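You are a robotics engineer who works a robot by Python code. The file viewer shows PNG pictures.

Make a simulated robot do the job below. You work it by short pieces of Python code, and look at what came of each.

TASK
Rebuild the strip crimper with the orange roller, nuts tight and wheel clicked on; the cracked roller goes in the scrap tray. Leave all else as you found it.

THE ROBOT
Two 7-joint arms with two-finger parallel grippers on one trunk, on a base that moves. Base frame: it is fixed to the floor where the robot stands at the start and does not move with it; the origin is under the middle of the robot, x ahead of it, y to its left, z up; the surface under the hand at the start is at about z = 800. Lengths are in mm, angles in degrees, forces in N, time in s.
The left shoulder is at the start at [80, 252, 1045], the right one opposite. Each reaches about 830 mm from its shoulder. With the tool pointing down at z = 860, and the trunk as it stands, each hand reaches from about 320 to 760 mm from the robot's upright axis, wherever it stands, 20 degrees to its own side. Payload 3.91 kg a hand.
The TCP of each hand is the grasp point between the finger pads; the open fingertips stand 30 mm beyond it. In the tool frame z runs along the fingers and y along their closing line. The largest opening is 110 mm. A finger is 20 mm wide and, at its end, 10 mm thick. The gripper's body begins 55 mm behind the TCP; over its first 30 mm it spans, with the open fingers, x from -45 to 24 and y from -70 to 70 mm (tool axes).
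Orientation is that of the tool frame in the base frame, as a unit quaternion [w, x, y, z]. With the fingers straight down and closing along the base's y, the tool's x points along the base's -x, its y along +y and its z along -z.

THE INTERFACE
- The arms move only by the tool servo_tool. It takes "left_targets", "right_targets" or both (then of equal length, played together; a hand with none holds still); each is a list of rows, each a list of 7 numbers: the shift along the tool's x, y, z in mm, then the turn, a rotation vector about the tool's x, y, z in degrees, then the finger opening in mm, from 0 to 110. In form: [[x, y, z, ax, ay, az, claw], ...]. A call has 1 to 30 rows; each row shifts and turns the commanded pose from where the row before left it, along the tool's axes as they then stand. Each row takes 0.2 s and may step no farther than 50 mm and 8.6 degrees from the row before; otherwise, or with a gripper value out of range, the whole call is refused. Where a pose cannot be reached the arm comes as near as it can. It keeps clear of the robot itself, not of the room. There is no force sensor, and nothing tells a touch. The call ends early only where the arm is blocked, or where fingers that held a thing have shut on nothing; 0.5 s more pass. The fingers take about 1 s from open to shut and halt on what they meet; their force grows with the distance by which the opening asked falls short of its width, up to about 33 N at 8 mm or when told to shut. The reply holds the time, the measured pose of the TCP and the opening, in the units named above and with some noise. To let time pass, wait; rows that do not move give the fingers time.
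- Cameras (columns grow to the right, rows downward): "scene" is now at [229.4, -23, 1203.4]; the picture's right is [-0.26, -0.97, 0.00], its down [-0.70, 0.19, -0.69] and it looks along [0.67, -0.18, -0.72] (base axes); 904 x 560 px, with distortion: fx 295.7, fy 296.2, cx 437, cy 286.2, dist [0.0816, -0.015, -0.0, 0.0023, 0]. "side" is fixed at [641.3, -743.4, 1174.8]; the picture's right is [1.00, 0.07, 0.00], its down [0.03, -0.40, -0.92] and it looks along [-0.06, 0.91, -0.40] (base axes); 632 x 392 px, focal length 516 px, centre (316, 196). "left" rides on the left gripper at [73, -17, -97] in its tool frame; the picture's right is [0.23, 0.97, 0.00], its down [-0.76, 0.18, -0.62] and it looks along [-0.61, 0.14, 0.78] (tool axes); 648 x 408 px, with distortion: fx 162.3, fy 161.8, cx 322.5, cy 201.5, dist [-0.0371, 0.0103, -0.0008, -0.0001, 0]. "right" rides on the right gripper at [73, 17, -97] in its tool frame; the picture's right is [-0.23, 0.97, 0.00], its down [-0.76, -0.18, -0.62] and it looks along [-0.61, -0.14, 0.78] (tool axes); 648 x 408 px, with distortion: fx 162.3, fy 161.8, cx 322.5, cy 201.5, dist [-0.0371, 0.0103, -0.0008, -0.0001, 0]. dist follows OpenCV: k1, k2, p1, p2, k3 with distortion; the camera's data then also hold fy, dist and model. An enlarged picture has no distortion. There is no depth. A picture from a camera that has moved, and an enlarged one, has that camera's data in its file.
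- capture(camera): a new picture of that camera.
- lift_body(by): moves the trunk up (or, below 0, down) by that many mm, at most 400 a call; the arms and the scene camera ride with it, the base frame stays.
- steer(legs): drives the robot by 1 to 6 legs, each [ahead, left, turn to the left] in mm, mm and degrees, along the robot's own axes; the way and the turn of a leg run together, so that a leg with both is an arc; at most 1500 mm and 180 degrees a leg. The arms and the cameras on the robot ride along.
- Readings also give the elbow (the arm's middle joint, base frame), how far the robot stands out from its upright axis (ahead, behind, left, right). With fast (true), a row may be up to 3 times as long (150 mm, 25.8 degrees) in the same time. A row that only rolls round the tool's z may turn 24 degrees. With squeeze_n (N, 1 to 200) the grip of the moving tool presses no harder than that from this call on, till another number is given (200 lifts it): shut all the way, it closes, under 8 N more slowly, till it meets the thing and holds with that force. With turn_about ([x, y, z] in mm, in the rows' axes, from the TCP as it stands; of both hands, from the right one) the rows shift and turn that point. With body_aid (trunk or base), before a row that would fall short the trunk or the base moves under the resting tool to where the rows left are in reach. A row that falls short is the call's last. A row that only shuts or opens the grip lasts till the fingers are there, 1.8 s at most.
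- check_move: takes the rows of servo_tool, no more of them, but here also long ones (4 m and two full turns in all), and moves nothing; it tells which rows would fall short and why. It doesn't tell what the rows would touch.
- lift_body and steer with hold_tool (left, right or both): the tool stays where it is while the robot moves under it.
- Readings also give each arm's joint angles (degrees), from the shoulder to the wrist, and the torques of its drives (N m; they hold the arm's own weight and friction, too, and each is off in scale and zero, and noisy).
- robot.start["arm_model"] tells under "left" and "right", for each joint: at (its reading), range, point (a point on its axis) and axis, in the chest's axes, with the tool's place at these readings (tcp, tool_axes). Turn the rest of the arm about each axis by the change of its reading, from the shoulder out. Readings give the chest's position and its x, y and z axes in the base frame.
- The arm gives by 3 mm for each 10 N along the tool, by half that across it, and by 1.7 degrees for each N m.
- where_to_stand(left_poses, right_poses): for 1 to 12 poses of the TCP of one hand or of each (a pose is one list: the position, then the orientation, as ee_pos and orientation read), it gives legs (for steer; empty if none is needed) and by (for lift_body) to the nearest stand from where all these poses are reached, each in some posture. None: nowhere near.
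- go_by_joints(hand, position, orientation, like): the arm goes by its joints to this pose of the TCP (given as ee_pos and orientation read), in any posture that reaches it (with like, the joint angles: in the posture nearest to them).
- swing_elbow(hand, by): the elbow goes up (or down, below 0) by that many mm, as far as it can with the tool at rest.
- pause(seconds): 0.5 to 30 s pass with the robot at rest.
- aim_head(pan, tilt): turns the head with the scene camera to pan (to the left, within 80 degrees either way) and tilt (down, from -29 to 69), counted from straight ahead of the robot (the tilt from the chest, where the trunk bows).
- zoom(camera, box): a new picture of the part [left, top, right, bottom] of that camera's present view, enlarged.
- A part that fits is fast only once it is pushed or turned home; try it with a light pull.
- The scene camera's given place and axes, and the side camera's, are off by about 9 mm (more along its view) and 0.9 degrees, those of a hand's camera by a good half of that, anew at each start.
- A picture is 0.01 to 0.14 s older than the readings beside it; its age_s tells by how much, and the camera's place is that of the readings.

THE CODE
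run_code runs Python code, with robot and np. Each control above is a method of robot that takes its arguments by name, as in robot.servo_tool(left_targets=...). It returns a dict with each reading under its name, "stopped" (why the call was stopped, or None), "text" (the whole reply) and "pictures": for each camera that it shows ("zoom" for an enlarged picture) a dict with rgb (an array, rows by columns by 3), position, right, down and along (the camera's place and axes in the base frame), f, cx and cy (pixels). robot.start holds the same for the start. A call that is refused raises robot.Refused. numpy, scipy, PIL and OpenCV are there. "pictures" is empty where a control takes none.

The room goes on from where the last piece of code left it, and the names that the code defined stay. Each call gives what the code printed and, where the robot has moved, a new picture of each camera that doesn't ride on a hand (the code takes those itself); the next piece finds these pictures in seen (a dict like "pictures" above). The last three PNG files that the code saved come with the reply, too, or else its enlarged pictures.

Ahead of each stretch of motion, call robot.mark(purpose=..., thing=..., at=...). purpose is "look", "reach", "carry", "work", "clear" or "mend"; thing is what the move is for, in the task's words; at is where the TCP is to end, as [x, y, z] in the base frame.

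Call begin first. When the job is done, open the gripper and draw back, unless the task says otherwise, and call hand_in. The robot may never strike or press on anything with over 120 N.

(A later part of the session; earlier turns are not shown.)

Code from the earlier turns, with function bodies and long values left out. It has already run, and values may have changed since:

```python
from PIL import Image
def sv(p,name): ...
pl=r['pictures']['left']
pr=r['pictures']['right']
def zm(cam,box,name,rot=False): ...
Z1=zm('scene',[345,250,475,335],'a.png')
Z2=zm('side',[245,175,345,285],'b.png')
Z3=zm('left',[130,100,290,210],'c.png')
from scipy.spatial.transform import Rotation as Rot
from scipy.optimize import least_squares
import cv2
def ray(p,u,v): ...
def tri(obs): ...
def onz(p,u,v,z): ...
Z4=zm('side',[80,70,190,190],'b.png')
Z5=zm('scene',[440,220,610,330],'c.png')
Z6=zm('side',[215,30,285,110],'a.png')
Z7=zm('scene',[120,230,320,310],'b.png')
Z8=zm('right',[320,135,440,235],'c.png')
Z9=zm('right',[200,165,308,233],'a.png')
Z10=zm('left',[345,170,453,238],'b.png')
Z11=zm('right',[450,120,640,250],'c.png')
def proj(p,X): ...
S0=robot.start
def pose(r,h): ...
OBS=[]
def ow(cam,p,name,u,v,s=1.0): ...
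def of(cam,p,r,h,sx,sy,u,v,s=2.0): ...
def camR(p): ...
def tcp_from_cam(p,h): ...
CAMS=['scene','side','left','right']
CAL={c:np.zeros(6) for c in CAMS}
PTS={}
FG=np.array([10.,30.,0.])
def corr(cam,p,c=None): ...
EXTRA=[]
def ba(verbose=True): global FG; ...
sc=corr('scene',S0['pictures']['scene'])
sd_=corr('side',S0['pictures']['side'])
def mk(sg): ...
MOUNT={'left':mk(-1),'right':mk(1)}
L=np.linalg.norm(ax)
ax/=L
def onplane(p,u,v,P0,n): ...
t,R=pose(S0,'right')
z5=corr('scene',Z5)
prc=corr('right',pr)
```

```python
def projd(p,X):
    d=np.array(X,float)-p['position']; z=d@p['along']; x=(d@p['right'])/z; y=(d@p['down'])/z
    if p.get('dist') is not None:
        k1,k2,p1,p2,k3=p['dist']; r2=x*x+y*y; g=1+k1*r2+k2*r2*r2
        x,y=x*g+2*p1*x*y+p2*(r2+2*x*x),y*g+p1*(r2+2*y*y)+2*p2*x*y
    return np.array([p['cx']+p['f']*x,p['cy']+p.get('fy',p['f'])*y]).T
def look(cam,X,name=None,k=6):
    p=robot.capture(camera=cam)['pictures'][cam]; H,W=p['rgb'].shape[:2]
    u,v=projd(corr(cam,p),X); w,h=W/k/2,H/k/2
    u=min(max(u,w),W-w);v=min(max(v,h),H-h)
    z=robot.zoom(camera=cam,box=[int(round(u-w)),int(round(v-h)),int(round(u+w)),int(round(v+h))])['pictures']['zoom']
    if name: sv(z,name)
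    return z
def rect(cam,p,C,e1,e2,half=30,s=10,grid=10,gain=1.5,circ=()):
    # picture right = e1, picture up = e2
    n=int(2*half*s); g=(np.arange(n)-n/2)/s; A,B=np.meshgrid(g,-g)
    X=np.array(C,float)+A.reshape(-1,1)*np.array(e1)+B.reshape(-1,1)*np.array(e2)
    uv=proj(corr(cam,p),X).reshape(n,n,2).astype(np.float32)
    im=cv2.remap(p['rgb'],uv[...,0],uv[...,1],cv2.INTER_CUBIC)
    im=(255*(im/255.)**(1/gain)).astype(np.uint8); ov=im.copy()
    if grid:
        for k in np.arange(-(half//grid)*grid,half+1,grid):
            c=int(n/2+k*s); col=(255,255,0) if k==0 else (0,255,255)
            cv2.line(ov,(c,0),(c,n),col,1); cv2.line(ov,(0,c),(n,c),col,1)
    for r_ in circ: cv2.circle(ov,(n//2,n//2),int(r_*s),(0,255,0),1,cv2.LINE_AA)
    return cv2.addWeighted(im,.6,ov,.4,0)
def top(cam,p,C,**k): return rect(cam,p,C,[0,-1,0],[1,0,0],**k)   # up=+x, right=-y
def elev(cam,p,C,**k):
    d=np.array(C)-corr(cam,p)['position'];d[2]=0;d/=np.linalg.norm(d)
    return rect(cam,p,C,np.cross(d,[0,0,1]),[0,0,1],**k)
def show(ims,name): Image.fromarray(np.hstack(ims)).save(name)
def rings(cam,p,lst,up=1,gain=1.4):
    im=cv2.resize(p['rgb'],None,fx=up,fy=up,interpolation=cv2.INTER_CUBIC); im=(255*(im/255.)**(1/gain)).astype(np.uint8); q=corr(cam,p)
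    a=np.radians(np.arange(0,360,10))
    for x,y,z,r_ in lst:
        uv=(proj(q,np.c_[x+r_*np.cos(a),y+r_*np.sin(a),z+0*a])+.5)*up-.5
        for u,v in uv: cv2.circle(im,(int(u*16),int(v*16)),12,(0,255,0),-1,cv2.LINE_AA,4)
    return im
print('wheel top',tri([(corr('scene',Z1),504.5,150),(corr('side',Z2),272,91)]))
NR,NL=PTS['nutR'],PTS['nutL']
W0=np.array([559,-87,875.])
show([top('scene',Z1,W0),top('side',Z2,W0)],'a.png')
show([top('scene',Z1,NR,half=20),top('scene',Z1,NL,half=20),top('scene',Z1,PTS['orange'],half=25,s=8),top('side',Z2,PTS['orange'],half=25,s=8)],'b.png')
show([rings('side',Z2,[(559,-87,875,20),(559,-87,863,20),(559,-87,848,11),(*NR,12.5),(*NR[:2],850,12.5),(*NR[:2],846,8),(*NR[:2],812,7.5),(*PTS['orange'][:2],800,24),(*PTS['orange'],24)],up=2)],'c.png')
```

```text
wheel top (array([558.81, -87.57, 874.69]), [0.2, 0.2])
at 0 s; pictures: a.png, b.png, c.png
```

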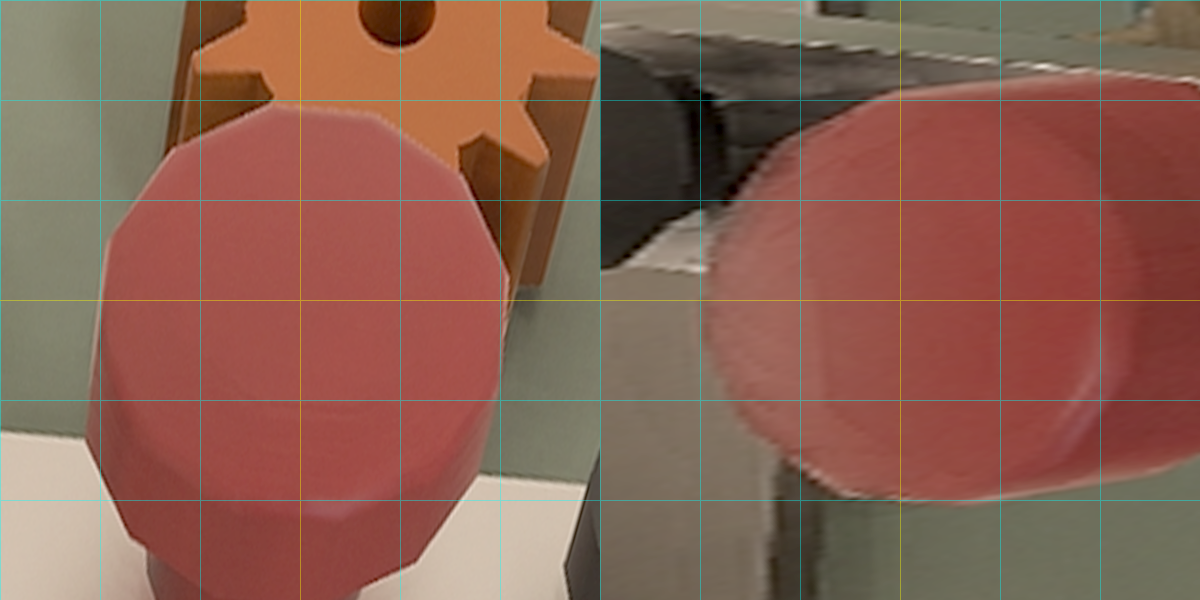

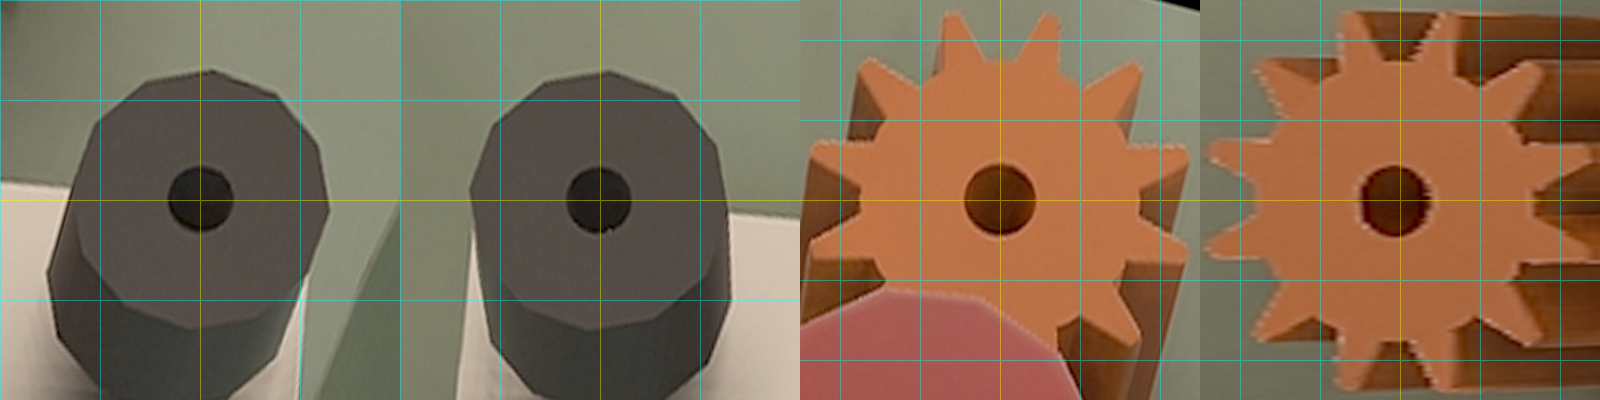

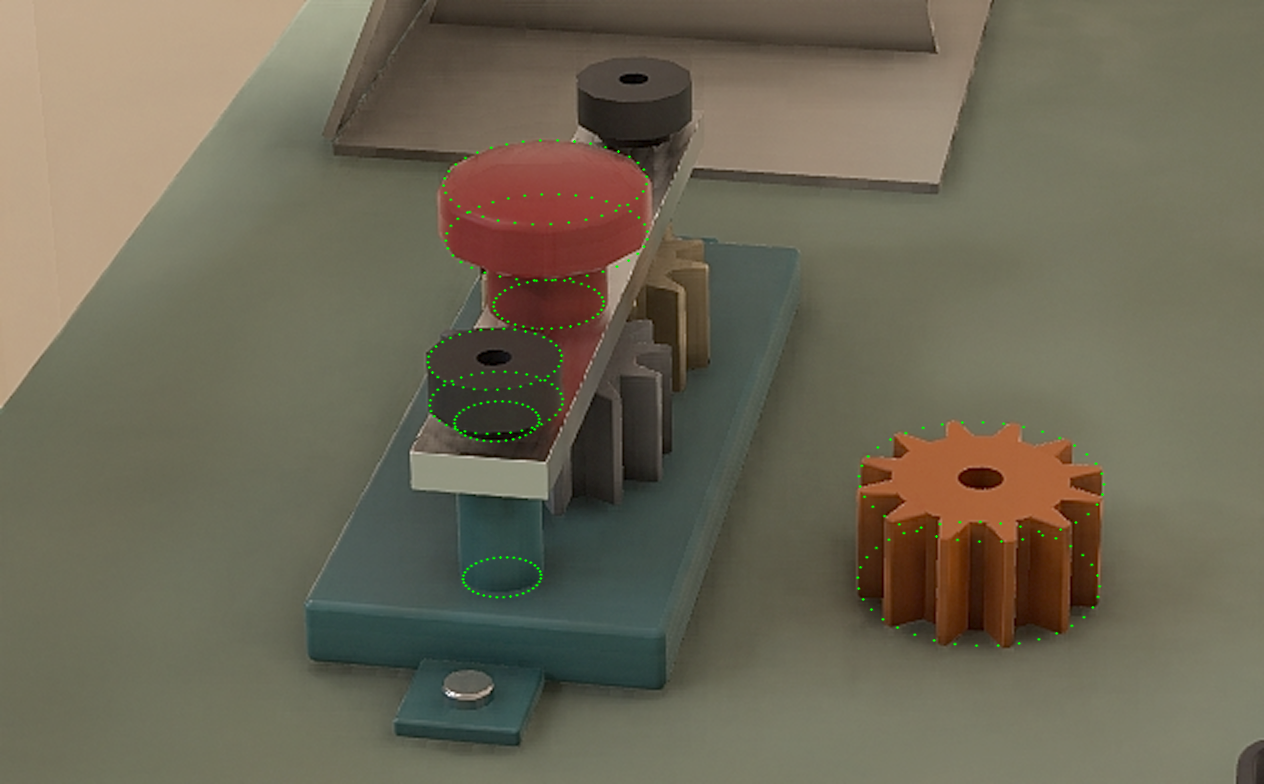

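```python
def Ryaw(a):
    c,s=np.cos(np.radians(a)),np.sin(np.radians(a)); return np.array([[c,s,0],[s,-c,0],[0,0,-1.]])  # tool x at angle a, z down
CMD={'right':np.array([399.3,-165.6,994.1,180.,110.]),'left':np.array([486.5,109.7,1013.9,180.,110.])}  # x y z yaw grip
LOG=[];LAST=S0
def rows_of(h,states):
    cur=CMD[h].copy();rows=[]
    for s in states:
        s=np.array(s,float); d=Ryaw(cur[3]).T@(s[:3]-cur[:3])
        rows.append([float(d[0]),float(d[1]),float(d[2]),0.,0.,float(-(s[3]-cur[3])),float(np.clip(s[4],0,110))]);cur=s
    return rows
def path(h,wps,v=36,w=8.3,smooth=1,start=None,n=None):
    P=np.array([CMD[h] if start is None else start]+[list(x) for x in wps],float)
    seg=np.maximum(np.maximum(np.linalg.norm(np.diff(P[:,:3],axis=0),axis=1)/np.array(v,float),np.abs(np.diff(P[:,3]))/w),.3)
    T=np.r_[0,np.cumsum(seg)]; dt=.02; tt=np.arange(0,T[-1]+dt,dt)
    Q=np.array([np.interp(tt,T,P[:,i]) for i in range(5)]).T; Q[-1]=P[-1]
    k=max(1,int(smooth*1.5/dt)); Qp=np.vstack([np.repeat(Q[:1],k-1,0),Q,np.repeat(Q[-1:],k-1,0)])
    Q=np.array([np.convolve(Qp[:,i],np.ones(k)/k,'valid') for i in range(5)]).T
    N=int(np.ceil((len(Q)-1)*dt)) if n is None else n
    idx=np.linspace(0,len(Q)-1,N+1)[1:]
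    out=np.array([np.interp(idx,np.arange(len(Q)),Q[:,i]) for i in range(5)]).T; out[-1]=P[-1]
    return list(out)
def rep(r,hs=('right',)):
    for h in hs:
        t,R=pose(r,h); e=np.degrees(Rot.from_matrix(R@Ryaw(CMD[h][3]).T).as_rotvec())
        print(h,'t',r['time_s'],'cmd',CMD[h],'err',t-CMD[h][:3],'rot',e,'w',r[h+'_gripper_width'],'stop',r['stopped'])
        print('    q',r[h+'_joint angles'],'tau',r[h+'_joint torques'])
def run(right=None,left=None,quiet=False,**kw):
    global LAST
    a={}
    if right is not None: a['right_targets']=rows_of('right',right)
    if left is not None: a['left_targets']=rows_of('left',left)
    r=robot.servo_tool(**a,**kw); LAST=r
    if right is not None: CMD['right']=np.array(right[-1],float)
    if left is not None: CMD['left']=np.array(left[-1],float)
    LOG.append((CMD['right'].copy(),CMD['left'].copy(),{k:v for k,v in r.items() if k!='pictures'}))
    if not quiet or r['stopped']: rep(r,[h for h,x in(('right',right),('left',left)) if x is not None])
    if r['stopped']: print(r['text']); raise RuntimeError('stopped')
    return r
st=path('right',[(548,-93,932,88,64),(558.9,-87.4,914,83.5,62)],v=[36,15])
print(len(st)); print(robot.check_move(right_targets=rows_of('right',st))['text'])
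robot.mark(purpose='reach',thing='wheel',at=[558.9,-87.4,889])
r=run(right=st); print(r['text'], r['pictures'].keys())
H1=look('right',W0,'a.png',k=3); H2=look('scene',W0,'b.png'); H3=look('side',W0,'c.png',k=5)
print(tcp_from_cam(H1,'right')[0],H2['position'],H2['along']*100)
```

```text
15
every row is in reach
right t 3.5 cmd [558.9 -87.4 914.   83.5  62. ] err [-0.4  1.3  0.1] rot [-0.01 -0.16  0.26] w 63.9 stop None
    q [130.7, 22.0, -90.6, 85.8, -83.5, 92.6, -19.7] tau [17.38, -2.76, 9.54, -1.29, 0.14, -0.16, -0.08]
time_s: 3.5
left_ee_pos: [486.5, 110.7, 1012.8]
left_orientation: [0.0, 0.0, 1.0, 0.0]
left_gripper_width: 110.0
left_joint angles: [125.4, 25.5, -64.8, 99.7, -83.2, 115.3, -103.9]
left_joint torques: [19.99, 1.42, 8.59, -1.25, 0.37, 0.22, -0.18]
left_elbow: [389.2, 370.5, 1069.6]
right_ee_pos: [558.5, -86.1, 914.1]
right_orientation: [0.001, 0.745, 0.668, 0.001]
right_gripper_width: 63.9
right_joint angles: [130.7, 22.0, -90.6, 85.8, -83.5, 92.6, -19.7]
right_joint torques: [17.38, -2.76, 9.54, -1.29, 0.14, -0.16, -0.08]
right_elbow: [398.3, -348.5, 1086.7]
right joints allow a turn about the tool's z of: [190.0, -150.0]
trunk travel left (down, up): [-307.0, 208.0]
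robot x, y, heading: [3.6, -0.8, 0.3]
stands out: [617.0, 315.0, 444.0, 413.0]
chest position: [63.4, -0.1, 1056.8]
chest axes: [[0.836, 0.0, -0.5487], [0.0, 1.0, 0.0], [0.5487, 0.0, 0.836]]
head pan, tilt: [-15.0, 46.4] dict_keys([])
[558.9  -86.83 912.8 ] [ 229.5  -23.  1203. ] [ 66.59 -17.8  -72.45]
at 4 s; pictures: scene, side, a.png, b.png, c.png
```

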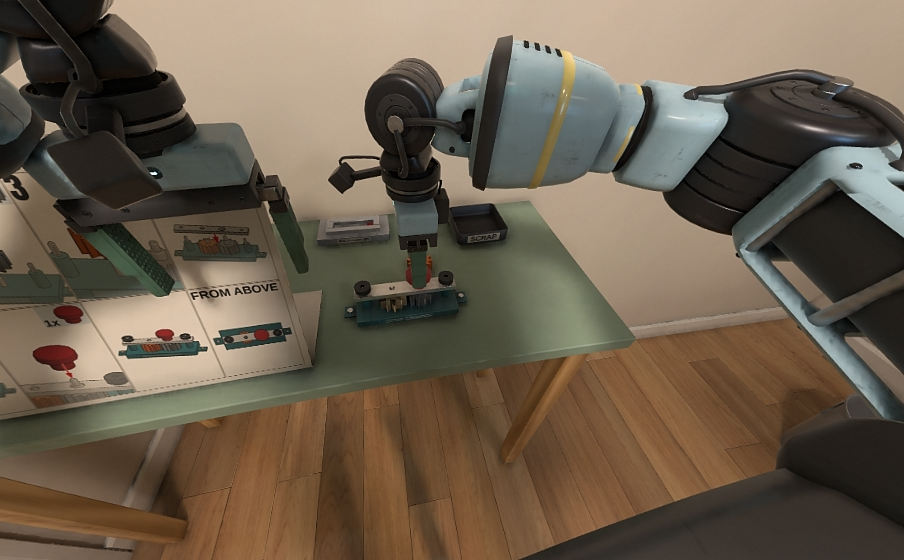

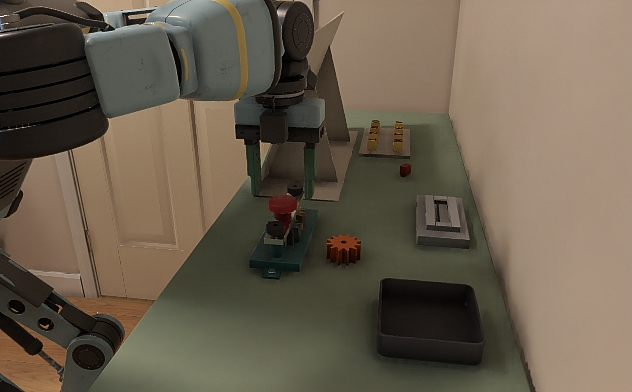

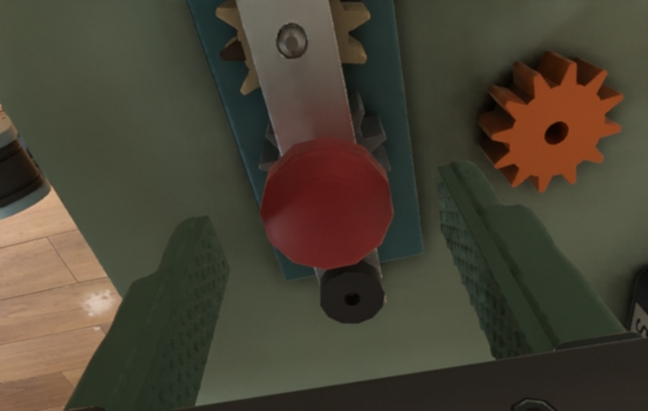

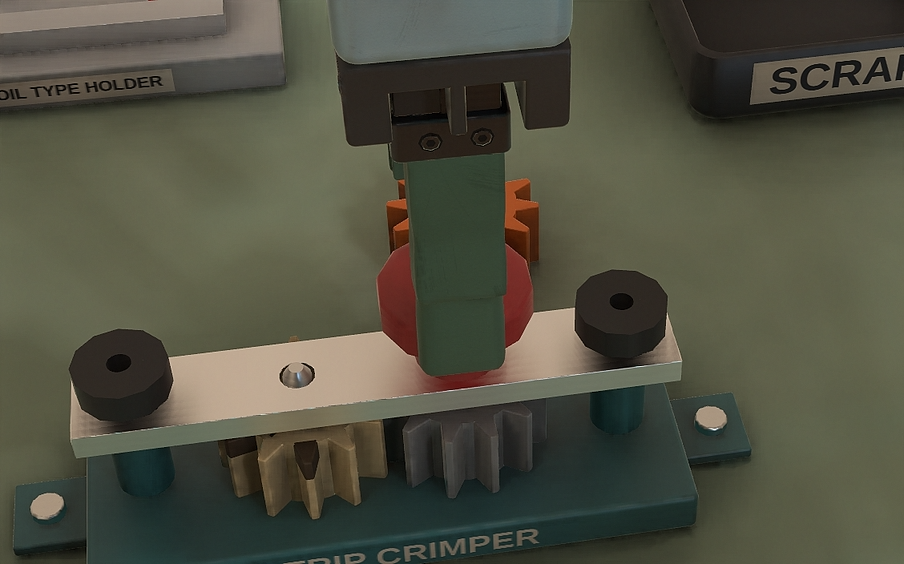

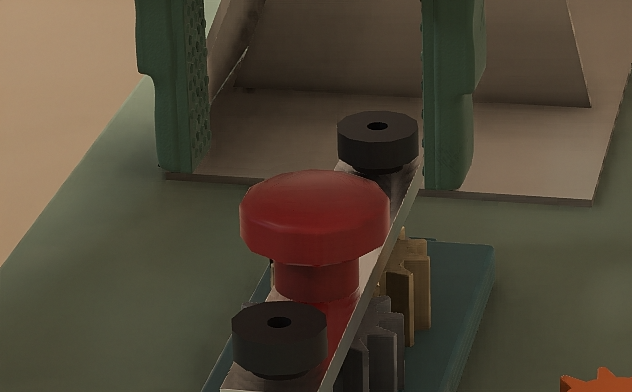

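```python
def crops(lst,name,w=30,up=6,gain=1.6,per=4):
    ims=[]
    for p,u,v in lst:
        M=np.float32([[up,0,(w-u)*up],[0,up,(w-v)*up]])
        im=cv2.warpAffine(p['rgb'],M,(2*w*up,2*w*up),flags=cv2.INTER_CUBIC); im=(255*(im/255.)**(1/gain)).astype(np.uint8)
        c=w*up
        for k in range(-w,w+1,5):
            cv2.circle(im,(c+k*up,c),1,(0,255,255),-1);cv2.circle(im,(c,c+k*up),1,(0,255,255),-1)
        cv2.circle(im,(c,c),2,(255,0,0),-1); cv2.putText(im,'%.1f,%.1f'%(u,v),(4,14),0,.5,(255,255,0),1); ims.append(im)
    while len(ims)%per: ims.append(ims[0]*0)
    Image.fromarray(np.vstack([np.hstack(ims[i:i+per]) for i in range(0,len(ims),per)])).save(name)
t1,R1=tcp_from_cam(H1,'right')
def fing(t,R,w,sx,sy): return t+R@[sx*FG[0],sy*(w/2+FG[2]),FG[1]]
l=[]
for n in ('nutR','orange','pin'): l.append((H1,*proj(corr('right',H1),PTS[n])))
l.append((H2,*proj(corr('scene',H2),PTS['screwR'])))
for c,p in (('right',H1),('side',H3)):
  for sx,sy in((1,1),(-1,1),(1,-1),(-1,-1)): l.append((p,*proj(corr(c,p),fing(t1,R1,63.9,sx,sy))))
crops(l,'a.png')
H1b=look('right',[561,-55,835],'b.png',k=4)
print(np.degrees(Rot.from_matrix(R1@Ryaw(83.5).T).as_rotvec()))
for h,p in(('left',pl),('right',pr)):
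    t,R=tcp_from_cam(p,h);print(t,np.degrees(Rot.from_matrix(R@Ryaw(180).T).as_rotvec()))
```

```text
[-0.06 -0.18  0.04]
[ 486.35  108.41 1014.2 ] [-0.1  -0.02 -0.02]
[ 398.97 -165.9   992.9 ] [-0.01  0.   -0.07]
at 4 s; pictures: a.png, b.png
```

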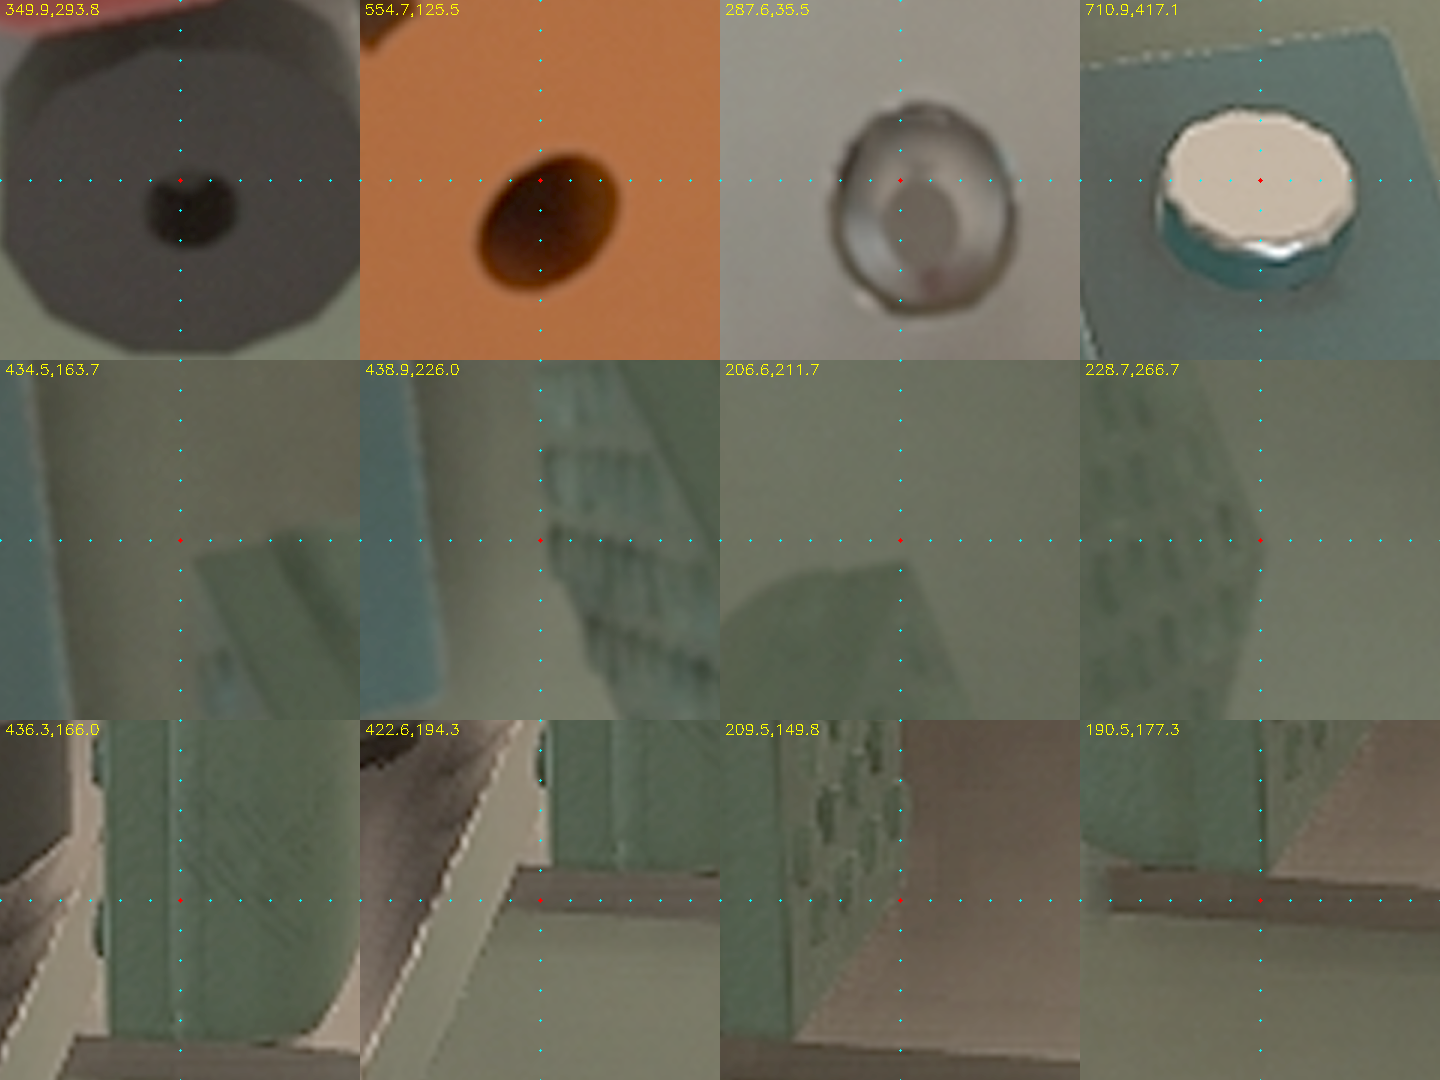

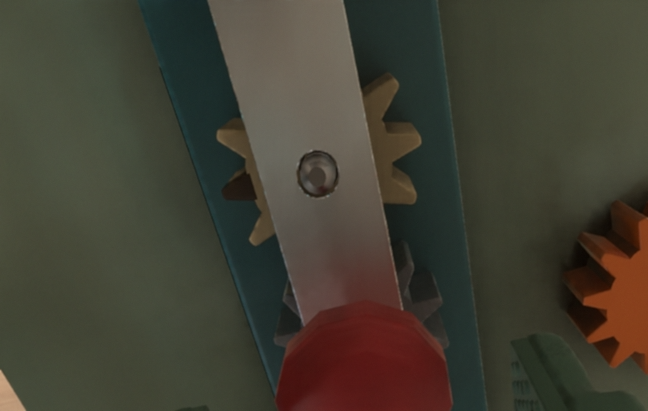

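```python
OBS[:]=[o for o in OBS if o[2]=='w']
def of(cam,p,tR,w,sx,sy,u,v,s=2.0): OBS.append((cam,p,'f',(tR[0],tR[1],w,sx,sy),u,v,s))
T0={'left':tcp_from_cam(pl,'left'),'right':tcp_from_cam(pr,'right')}
for a in [('left',Z3,'left',1,-1,496,212),('left',Z3,'left',-1,-1,498,288),('left',Z10,'left',1,1,234,86),('left',Z10,'left',-1,1,179,184),
 ('right',Z8,'right',1,1,373,57),('right',Z8,'right',-1,1,370,145),('right',Z9,'right',1,-1,371,68),('right',Z9,'right',-1,-1,425,173),
 ('side',Z4,'right',1,1,367,236),('side',Z4,'right',-1,1,417,237),('side',Z6,'left',1,1,329,268),('side',Z6,'left',-1,1,384,269),
 ('scene',Z5,'right',1,-1,696,382),('scene',Z5,'right',-1,-1,645,318),('scene',Z5,'right',1,1,199,494),
 ('scene',Z7,'left',1,1,212,405),('scene',Z7,'left',-1,1,239,337),('scene',Z7,'left',1,-1,800,301)]:
    of(a[0],a[1],T0[a[2]],110 if a[2]=='left' else 109.7,*a[3:],s=2 if a[0]==a[2] else 4)
T1=(t1,R1)
for sx,sy,u,v in((1,1,436.8,166.7),(-1,1,440,228),(1,-1,208.5,215),(-1,-1,229.8,268.2)): of('right',H1,T1,63.9,sx,sy,u,v,1)
for sx,sy,u,v in((-1,1,424.3,189),(-1,-1,191.8,173),(1,-1,210.5,145.5)): of('side',H3,T1,63.9,sx,sy,u,v,1)
ow('right',H1,'nutR',351.8,298.5,1);ow('right',H1,'orange',556.1,132.7,1);ow('right',H1,'pin',291,42.5,1);ow('scene',H2,'screwR',710.7,416.6,1)
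ow('scene',H2,'nutR',621.5,301,1);ow('scene',H2,'nutL',118.5,362.3,1);ow('side',H3,'nutR',279,322.5,1);ow('side',H3,'nutL',377,126,1)
ba()
NR,NL=PTS['nutR'],PTS['nutL'];ax=(NL-NR);ax[2]=0;L=np.linalg.norm(ax);ax/=L;C=(NL+NR)/2
W0=C-22*ax;W0[2]=NR[2]+14.5;print(L,C,W0)
show([top('right',H1,W0,circ=(21,)),top('scene',Z1,W0,circ=(21,))],'a.png')
```

```text
cost 15.853854440258921 FG [ 9.66 29.93  0.83]
scene [ 1.11  6.62 -3.26  0.06  0.97  0.38]
side [ 4.31  3.03  0.45 -0.17  0.47  0.13]
left [ 0.74 -2.16  4.93 -0.07  0.25 -0.11]
right [-3.33  4.86  6.76  0.21  0.24 -0.22]
barFR [ 566.29 -150.59  845.41] [0.55 0.74 0.68]
barNL [556.26  16.58 845.4 ] [0.63 0.39 0.7 ]
barNR [ 540.29 -148.44  845.39] [0.42 0.4  0.67]
nutL [567.32   0.51 858.94] [0.38 0.32 0.62]
nutR [ 554.4  -134.81  858.72] [0.23 0.28 0.58]
orange [ 645.83 -110.68  822.7 ] [0.44 0.42 0.83]
pin [562.85 -45.02 848.34] [0.31 0.28 0.79]
screwL [570.24  29.68 805.4 ] [0.72 0.46 0.79]
screwR [ 551.8  -163.59  805.39] [0.45 0.43 0.77]
('side', (110, 1, 1), array([-1.5, -2.9]))
('side', (110, -1, 1), array([-3.5, -3.2]))
('scene', (109.7, -1, -1), array([-1.5,  2.6]))
('scene', (110, 1, -1), array([ 1.8, -3. ]))
135.93243032941345 [560.86 -67.15 858.83] [558.77 -89.05 873.22]
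at 4 s; pictures: a.png
```

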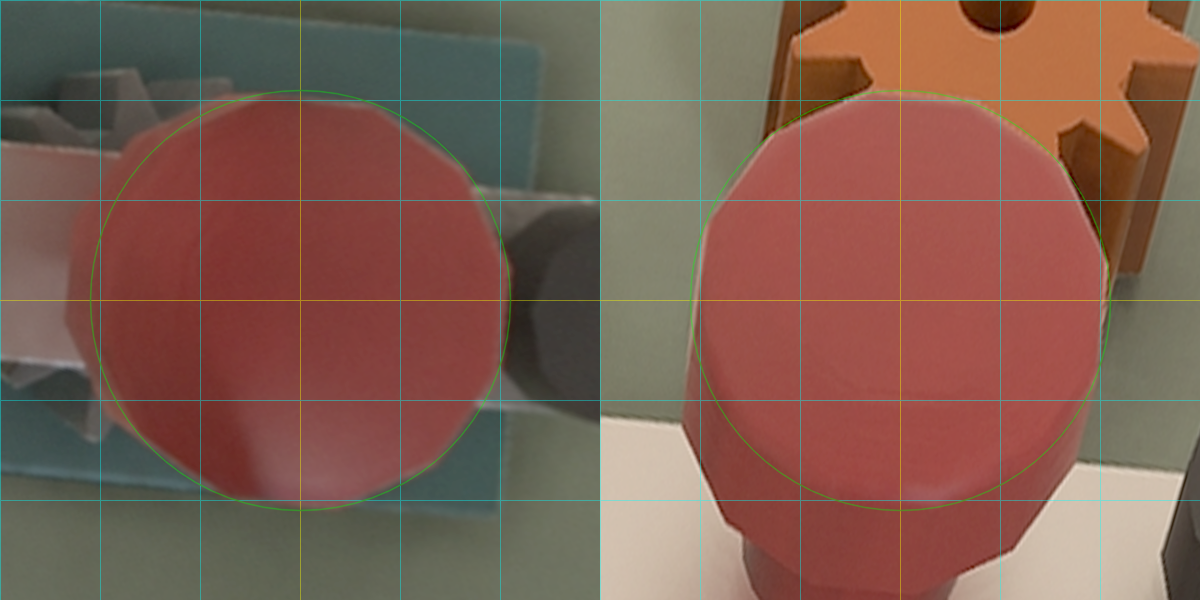

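```python
def go(h,wps,**k):
    kw={a:k.pop(a) for a in('squeeze_n','quiet') if a in k}
    return run(**{h:path(h,wps,**k)},**kw)
def grip(h,w,**k):
    s=CMD[h].copy();s[4]=w;return run(**{h:[s]},**k)
def here(h):
    p=robot.capture(camera=h)['pictures'][h];t,R=tcp_from_cam(p,h)
    print('    camTCP',t,'d',t-CMD[h][:3],'rot',np.degrees(Rot.from_matrix(R@Ryaw(CMD[h][3]).T).as_rotvec()));return t,R
go('right',[(558.6,-89.7,889,83.5,56)],v=14);here('right')
grip('right',0);TW=here('right');GW0=look('right',W0,k=4)
robot.mark(purpose='work',thing='wheel',at=[558.6,-89.7,921])
go('right',[(558.6,-89.7,903,83.5,0),(558.6,-89.7,921,83.5,0)],v=[3.5,7]);TW1=here('right')
GW1=look('right',W0+[0,0,32],k=4);show([GW0['rgb'],GW1['rgb']],'a.png')
H2=look('scene',W0,'b.png'); H3=look('side',W0,'c.png',k=5)
```

```text
right t 4.7 cmd [558.6 -89.7 889.   83.5  56. ] err [-0.9 -1.1  0.7] rot [-0.09 -0.24  0.18] w 57.1 stop None
    q [128.6, 22.8, -91.6, 87.1, -85.3, 90.7, -19.4] tau [17.81, -2.09, 9.77, -0.02, 0.02, -0.29, -0.01]
    camTCP [558.56 -90.06 887.86] d [-0.04 -0.36 -1.14] rot [-0.01 -0.13  0.08]
right t 5.8 cmd [558.6 -89.7 889.   83.5   0. ] err [-0.4 -1.   0.6] rot [-0.09 -0.24  0.18] w 40.1 stop None
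    q [128.6, 22.8, -91.5, 86.9, -85.3, 90.7, -19.5] tau [17.86, -2.66, 9.13, -0.67, 0.04, -0.07, -0.1]
    camTCP [559.52 -90.39 889.34] d [ 0.92 -0.69  0.34] rot [ 0.   -0.11 -0.01]
right t 8.1 cmd [558.6 -89.7 921.   83.5   0. ] err [-0.1 -0.2 -0.4] rot [ 0.07 -0.25  0.18] w 40.1 stop None
    q [131.0, 22.6, -89.8, 86.2, -83.2, 93.5, -19.9] tau [17.32, -2.5, 9.58, -0.76, 0.02, -0.15, -0.06]
    camTCP [557.11 -91.19 919.29] d [-1.49 -1.49 -1.71] rot [ 0.   -0.24 -0.03]
at 8 s; pictures: scene, side, a.png, b.png, c.png
```

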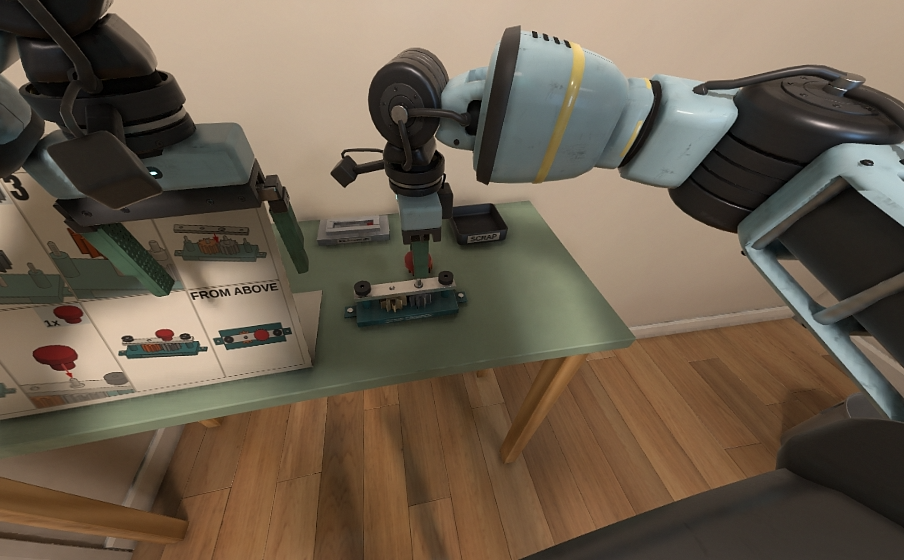

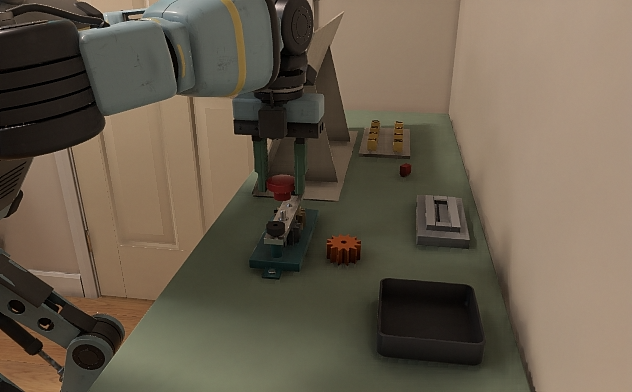

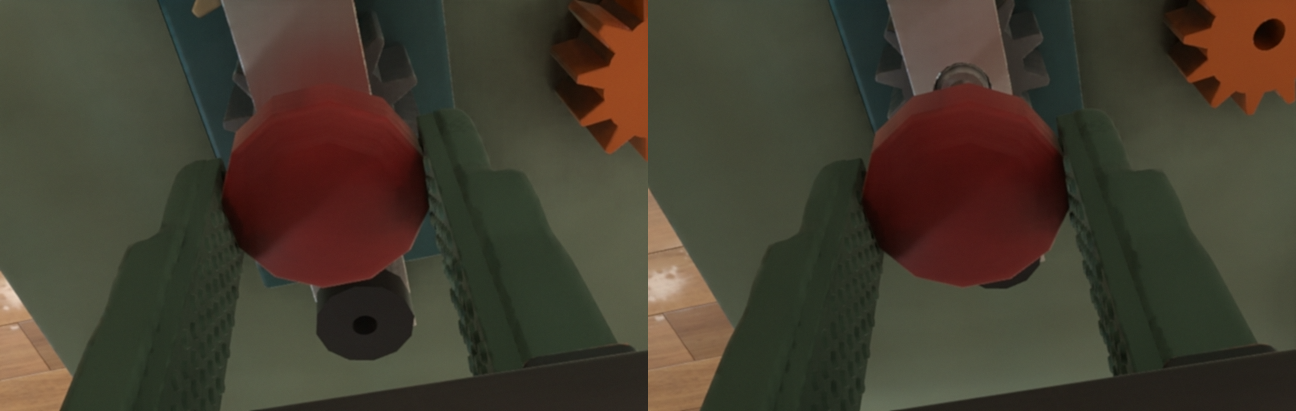

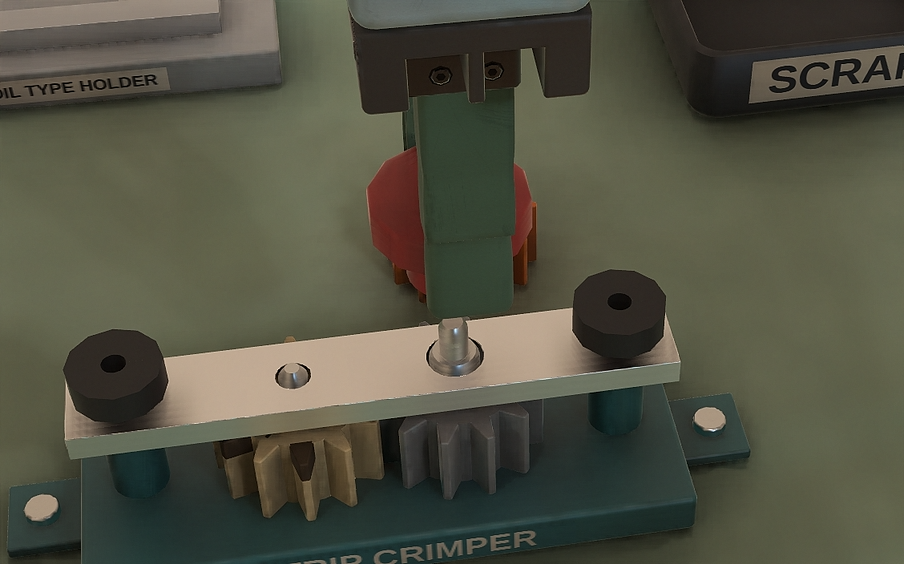

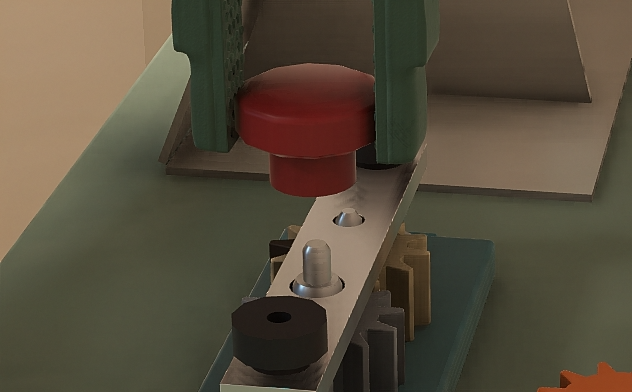

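```python
AM=S0['arm_model']
def fk(r,h):
    m=AM[h];p=np.array(m['tcp']);R=np.array(m['tool_axes']).T
    for i in range(6,-1,-1):
        Q=Rot.from_rotvec(np.radians(r[h+'_joint angles'][i]-m['at'][i])*np.array(m['axis'][i])/np.linalg.norm(m['axis'][i])).as_matrix();c=np.array(m['point'][i]);p=c+Q@(p-c);R=Q@R
    A=np.array(r['chest axes']).T;return np.array(r['chest position'])+A@p,A@R
for c,_,r in LOG: print(c,fk(r,'right')[0]-c[:3],np.array(r['right_ee_pos'])-c[:3],r['chest position'],r['robot x, y, heading'])
def fix(h,p,c=None,d=None):
    c=CMD[h] if c is None else c; d=np.zeros(6) if d is None else d
    R=Rot.from_rotvec(np.radians(d[3:])).as_matrix()@Ryaw(c[3]);q=dict(p)
    q['position']=np.array(c[:3])+d[:3]+R@MOUNT[h][0];q['right'],q['down'],q['along']=(R@MOUNT[h][1]).T;q['cmd']=np.array(c,float).copy();return q
H1=fix('right',H1,LOG[0][0]);H1b=fix('right',H1b,LOG[0][0]);GW0=fix('right',GW0,LOG[2][0]);GW1=fix('right',GW1,LOG[3][0])
_look=look
def look(cam,X,name=None,k=6):
    z=_look(cam,X,name,k)
    return fix(cam,z) if cam in CMD else z
G1=look('right',PTS['orange']);G2=look('right',PTS['pin']);G3=look('right',PTS['nutL']);G4=look('right',CMD['right'][:3]-[0,0,30])
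l=[]
for c,p,n in (('right',G1,'orange'),('right',G2,'pin'),('right',G3,'nutL'),('right',G3,'screwL'),('right',GW0,'nutR'),('side',H3,'pin'),('side',H3,'nutR'),('scene',H2,'pin')): l.append((p,*proj(corr(c,p),PTS[n]).round()))
tc=(CMD['right'][:3].copy(),Ryaw(CMD['right'][3]))
for sx,sy in((1,1),(1,-1)): l.append((G4,*proj(corr('right',G4),fing(*tc,40.1,sx,sy)).round()))
for sx,sy in((-1,1),(-1,-1)): l.append((H3,*proj(corr('side',H3),fing(*tc,40.1,sx,sy)).round()))
crops(l,'a.png')
show([G2['rgb'],G4['rgb']],'b.png')
```

```text
[558.9 -87.4 914.   83.5  62. ] [0.68 0.79 0.66] [-0.4  1.3  0.1] [63.4, -0.1, 1056.8] [3.6, -0.8, 0.3]
[558.6 -89.7 889.   83.5  56. ] [-0.54 -0.19  1.9 ] [-0.9 -1.1  0.7] [63.4, -0.1, 1056.8] [3.6, -0.8, 0.3]
[558.6 -89.7 889.   83.5   0. ] [ 0.48 -0.38  2.57] [-0.4 -1.   0.6] [63.4, -0.1, 1056.8] [3.6, -0.8, 0.3]
[558.6 -89.7 921.   83.5   0. ] [-0.28 -0.62  0.77] [-0.1 -0.2 -0.4] [63.4, -0.2, 1056.8] [3.6, -0.8, 0.3]
at 8 s; pictures: a.png, b.png
```

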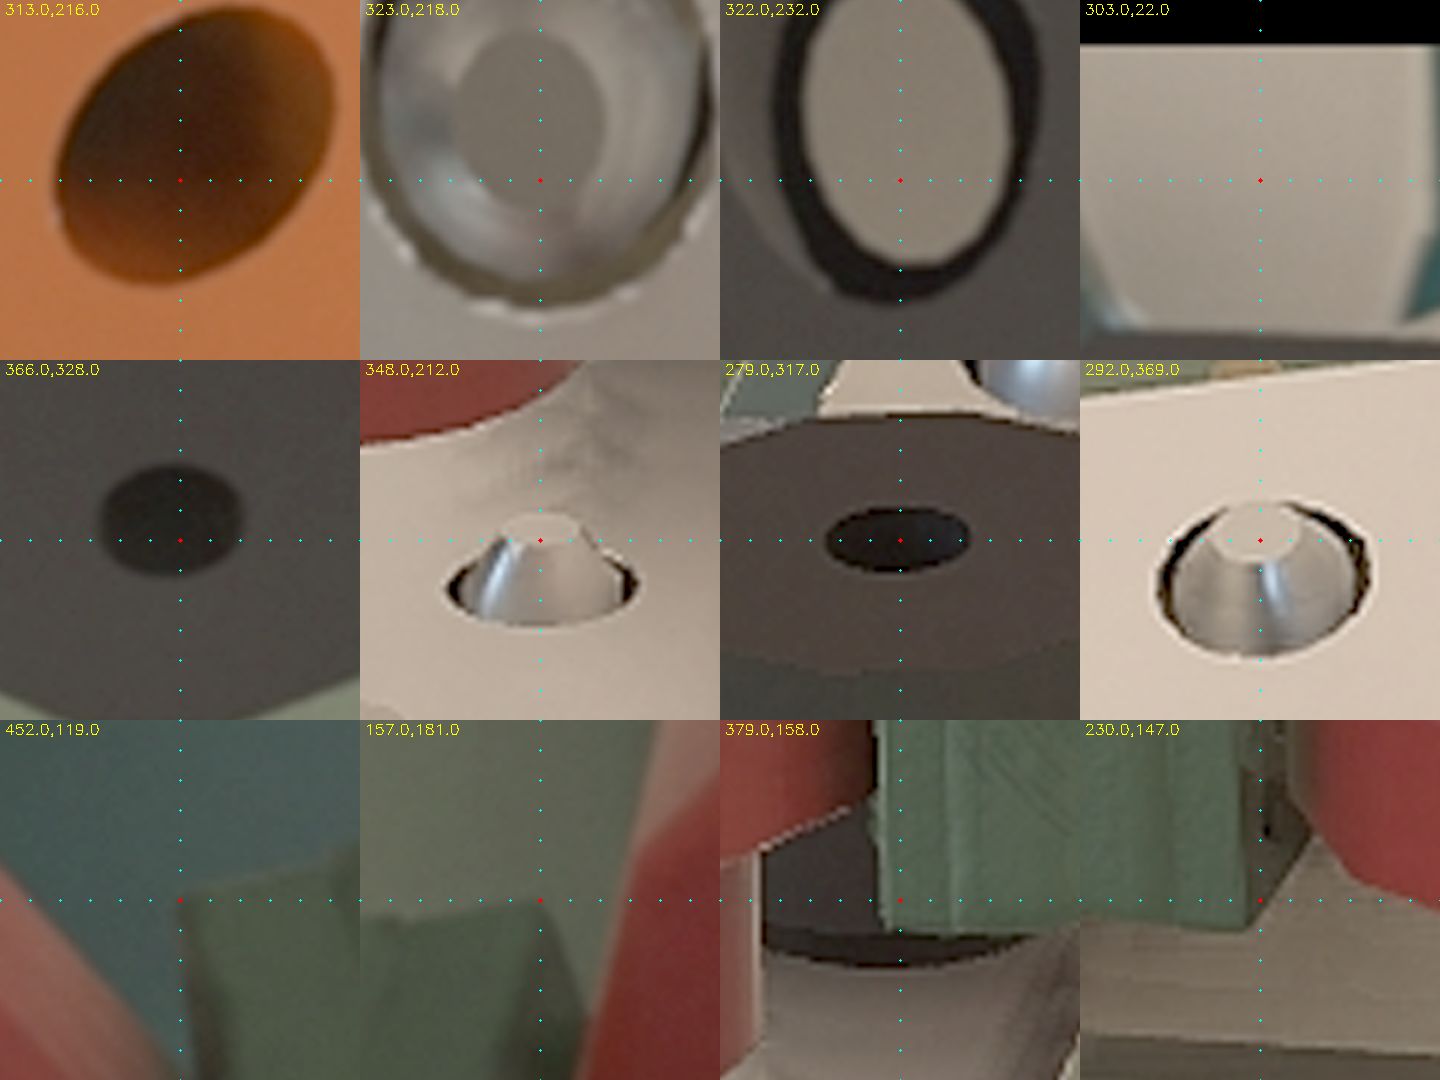

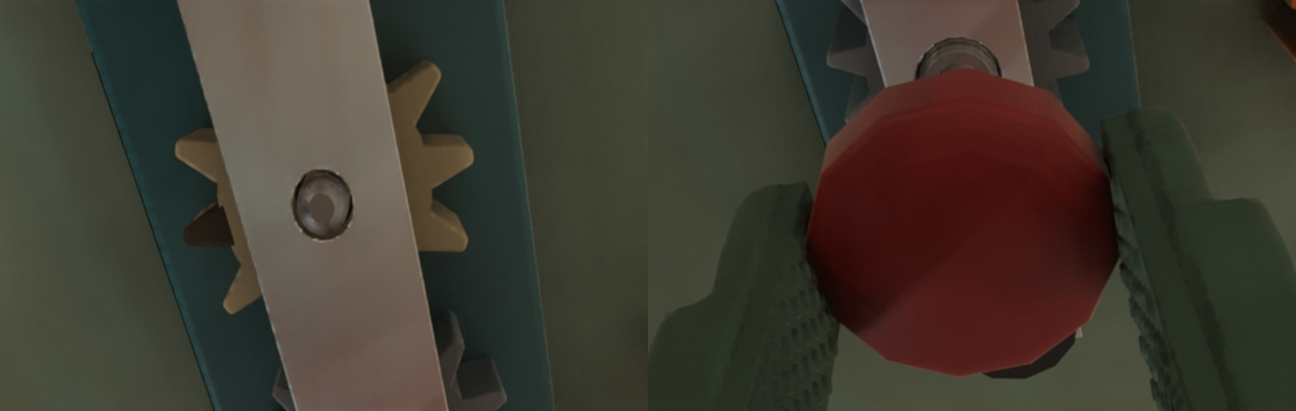

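```python
c0r=np.array([399.3,-165.6,994.1,180,110]);c0l=np.array([486.5,109.7,1013.9,180,110])
repl={id(Z8):fix('right',Z8,c0r),id(Z9):fix('right',Z9,c0r),id(Z3):fix('left',Z3,c0l),id(Z10):fix('left',Z10,c0l)}
new=[]
for cam,p,k,key,u,v,s in OBS:
    if id(p) in repl: p=repl[id(p)]
    elif cam=='right': p=H1
    if k=='f':
        t=key[0]; c=min((c0r,c0l,LOG[0][0]),key=lambda c:np.linalg.norm(c[:3]-t)); key=(c,)+key[2:]
    new.append((cam,p,k,key,u,v,s))
OBS[:]=new
def of(cam,p,c,w,sx,sy,u,v,s=1.0): OBS.append((cam,p,'f',(np.array(c,float).copy(),w,sx,sy),u,v,s))
pk=lambda c:tuple(np.round(c,2).tolist())
OFF={}
def ba(verbose=True,showp=True):
    global FG
    names=sorted({o[3] for o in OBS if o[2]=='w'})
    poses=list(dict.fromkeys([pk(o[1]['cmd']) for o in OBS if 'cmd' in o[1]]+[pk(o[3][0]) for o in OBS if o[2]=='f']))
    for n in names:
        if n not in PTS:
            ob=[(corr(o[0],o[1]),o[4],o[5]) for o in OBS if o[2]=='w' and o[3]==n]
            PTS[n]=tri(ob)[0] if len(ob)>1 else onz(*ob[0],830)
    x0=np.concatenate([CAL[c] for c in CAMS]+[FG]+[PTS[n] for n in names]+[OFF.get(k,np.zeros(6)) for k in poses]);b=27+3*len(names)
    def res(x,det=False):
        cal={c:x[6*i:6*i+6] for i,c in enumerate(CAMS)}; fg=x[24:27]
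        P={n:x[27+3*i:30+3*i] for i,n in enumerate(names)};D={k:x[b+6*i:b+6*i+6] for i,k in enumerate(poses)}
        out=[];cache={};dd=[]
        for cam,p,k,key,u,v,s in OBS:
            if id(p) not in cache: cache[id(p)]=corr(cam,fix(cam,p,p['cmd'],D[pk(p['cmd'])]) if 'cmd' in p else p,cal[cam])
            if k=='w': X=P[key]
            else:
                c,w,sx,sy=key;kk=pk(c);d=D[kk]
                if kk not in cache: cache[kk]=Rot.from_rotvec(np.radians(d[3:])).as_matrix()@Ryaw(c[3])
                X=c[:3]+d[:3]+cache[kk]@[sx*fg[0],sy*(w/2+fg[2]),fg[1]]
            e=proj(cache[id(p)],X)-[u,v]; out+=list(e/s); dd.append((cam,key if k=='w' else key[1:],e.round(1)))
        for c in CAMS:
            sg=1 if c in('scene','side') else .6
            out+=list(cal[c][:3]/(np.array([7,7,10])*sg))+list(cal[c][3:]/(0.7*sg))
        out+=[(fg[0]-10)/.5,(fg[1]-30)/.3,fg[2]/.5]
        for k in poses: out+=list(D[k]/np.array([.5,.5,.5,.12,.12,.12])/(2 if k[1]>50 else 1))
        for f in EXTRA: out+=list(f(P))
        return dd if det else np.array(out)
    s=least_squares(res,x0,loss='soft_l1',f_scale=2,max_nfev=15,ftol=1e-4,x_scale='jac')
    x=s.x
    for i,c in enumerate(CAMS): CAL[c]=x[6*i:6*i+6]
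    FG=x[24:27]
    sd=np.sqrt(np.diag(np.linalg.pinv(s.jac.T@s.jac)))
    for i,n in enumerate(names): PTS[n]=x[27+3*i:30+3*i]
    for i,k in enumerate(poses): OFF[k]=x[b+6*i:b+6*i+6]
    print('cost',s.cost,'FG',FG)
    for c in CAMS: print(c,CAL[c])
    for i,n in enumerate(names): print(n,PTS[n],sd[27+3*i:30+3*i])
    if showp:
        for k in poses: print(k,OFF[k])
    if verbose:
        for d in res(x,True):
            if np.abs(d[2]).max()>2.5: print(d)
ow('right',G1,'orange',315.3,210.3);ow('right',G2,'pin',321.3,208);ow('right',G3,'nutL',323,222,2);ow('right',GW0,'nutR',364.6,324.8)
ow('side',H3,'pin',348.4,210.2,.7);ow('side',H3,'nutR',278.6,316.9,.7);ow('scene',H2,'pin',291.3,367.5,.7)
c=CMD['right']
of('right',G4,c,40.1,1,1,452,119,1.5);of('right',G4,c,40.1,1,-1,157,181,1.5);of('side',H3,c,40.1,-1,1,376.7,163);of('side',H3,c,40.1,-1,-1,227.5,151.7)
ow('side',H3,'shaft',316.3,242.5);ow('scene',H2,'shaft',453,324,1.5)
ba()
NR,NL=PTS['nutR'],PTS['nutL']
sc=corr('scene',seen['scene']);sd_=corr('side',seen['side'])
print([tri([(sc,*a),(sd_,*b)]) for a,b in(((456,234),(379,279)),((508,228),(377,333)),((493,203),(484,343)),((447,207),(474,286)))])
```

```text
cost 21.49538391786161 FG [ 9.66 29.98  0.91]
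scene [ 1.    6.13 -3.34  0.04  0.88  0.24]
side [ 5.72 -0.59  0.4  -0.39  0.37  0.21]
left [ 1.42 -2.03  4.65 -0.04  0.01 -0.27]
right [-3.41  5.37  6.46  0.39  0.28 -0.26]
barFR [ 566.33 -149.64  846.14] [0.62 0.82 0.64]
barNL [556.01  17.42 846.12] [0.73 0.57 0.66]
barNR [ 540.39 -147.47  846.11] [0.5  0.53 0.63]
nutL [567.29   1.11 859.43] [0.42 0.49 0.56]
nutR [ 554.43 -133.8   859.42] [0.33 0.43 0.51]
orange [ 646.   -109.68  823.24] [0.56 0.55 0.82]
pin [562.88 -43.95 849.42] [0.36 0.42 0.56]
screwL [569.91  30.48 806.19] [0.83 0.64 0.78]
screwR [ 551.89 -162.64  806.18] [0.54 0.57 0.76]
shaft [558.7  -88.01 859.45] [0.43 0.58 0.61]
(486.5, 109.7, 1013.9, 180.0, 110.0) [ 0.37 -0.04 -0.59 -0.01 -0.06 -0.11]
(399.3, -165.6, 994.1, 180.0, 110.0) [ 0.08  0.1   0.05  0.03  0.   -0.  ]
(558.9, -87.4, 914.0, 83.5, 62.0) [ 0.14  1.12 -0.31  0.07 -0.02  0.05]
(558.6, -89.7, 921.0, 83.5, 0.0) [-0.29 -0.58  0.1  -0.01  0.03  0.02]
(558.6, -89.7, 889.0, 83.5, 0.0) [-0.03 -0.36  0.31 -0.02  0.    0.  ]
[(array([ 692.79, -201.2 ,  827.73]), [4.1, 4.1]), (array([ 683.36, -311.4 ,  831.07]), [1.2, 1.2]), (array([ 788.27, -320.94,  829.79]), [0.8, 0.8]), (array([ 802.55, -213.28,  827.17]), [0.6, 0.6])]
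at 8 s; pictures: none, as the robot has not moved
```

```python
x,y=558.4,-88.3
a=rings('side',H3,[(x,y,879.5,12),(x,y,894,21),(558.7,-88,846.1,7.5),(558.7,-88,859.4,2.5)],up=3)[100:1000,550:1400]
b=rings('side',Z2,[(*PTS['orange'][:2],801.2,24.2),(*PTS['orange'],24.2)],up=3)[200:1100,1100:1800]
show([a,b],'a.png')
show([top('right',G4,[x,y,906],circ=(21,)),top('right',G2,[*PTS['pin'][:2],835.5],circ=(24.2,)),top('right',GW1,[558.7,-88,835.5],circ=(24.2,))],'b.png')
```

```text
at 8 s; pictures: a.png, b.png
```

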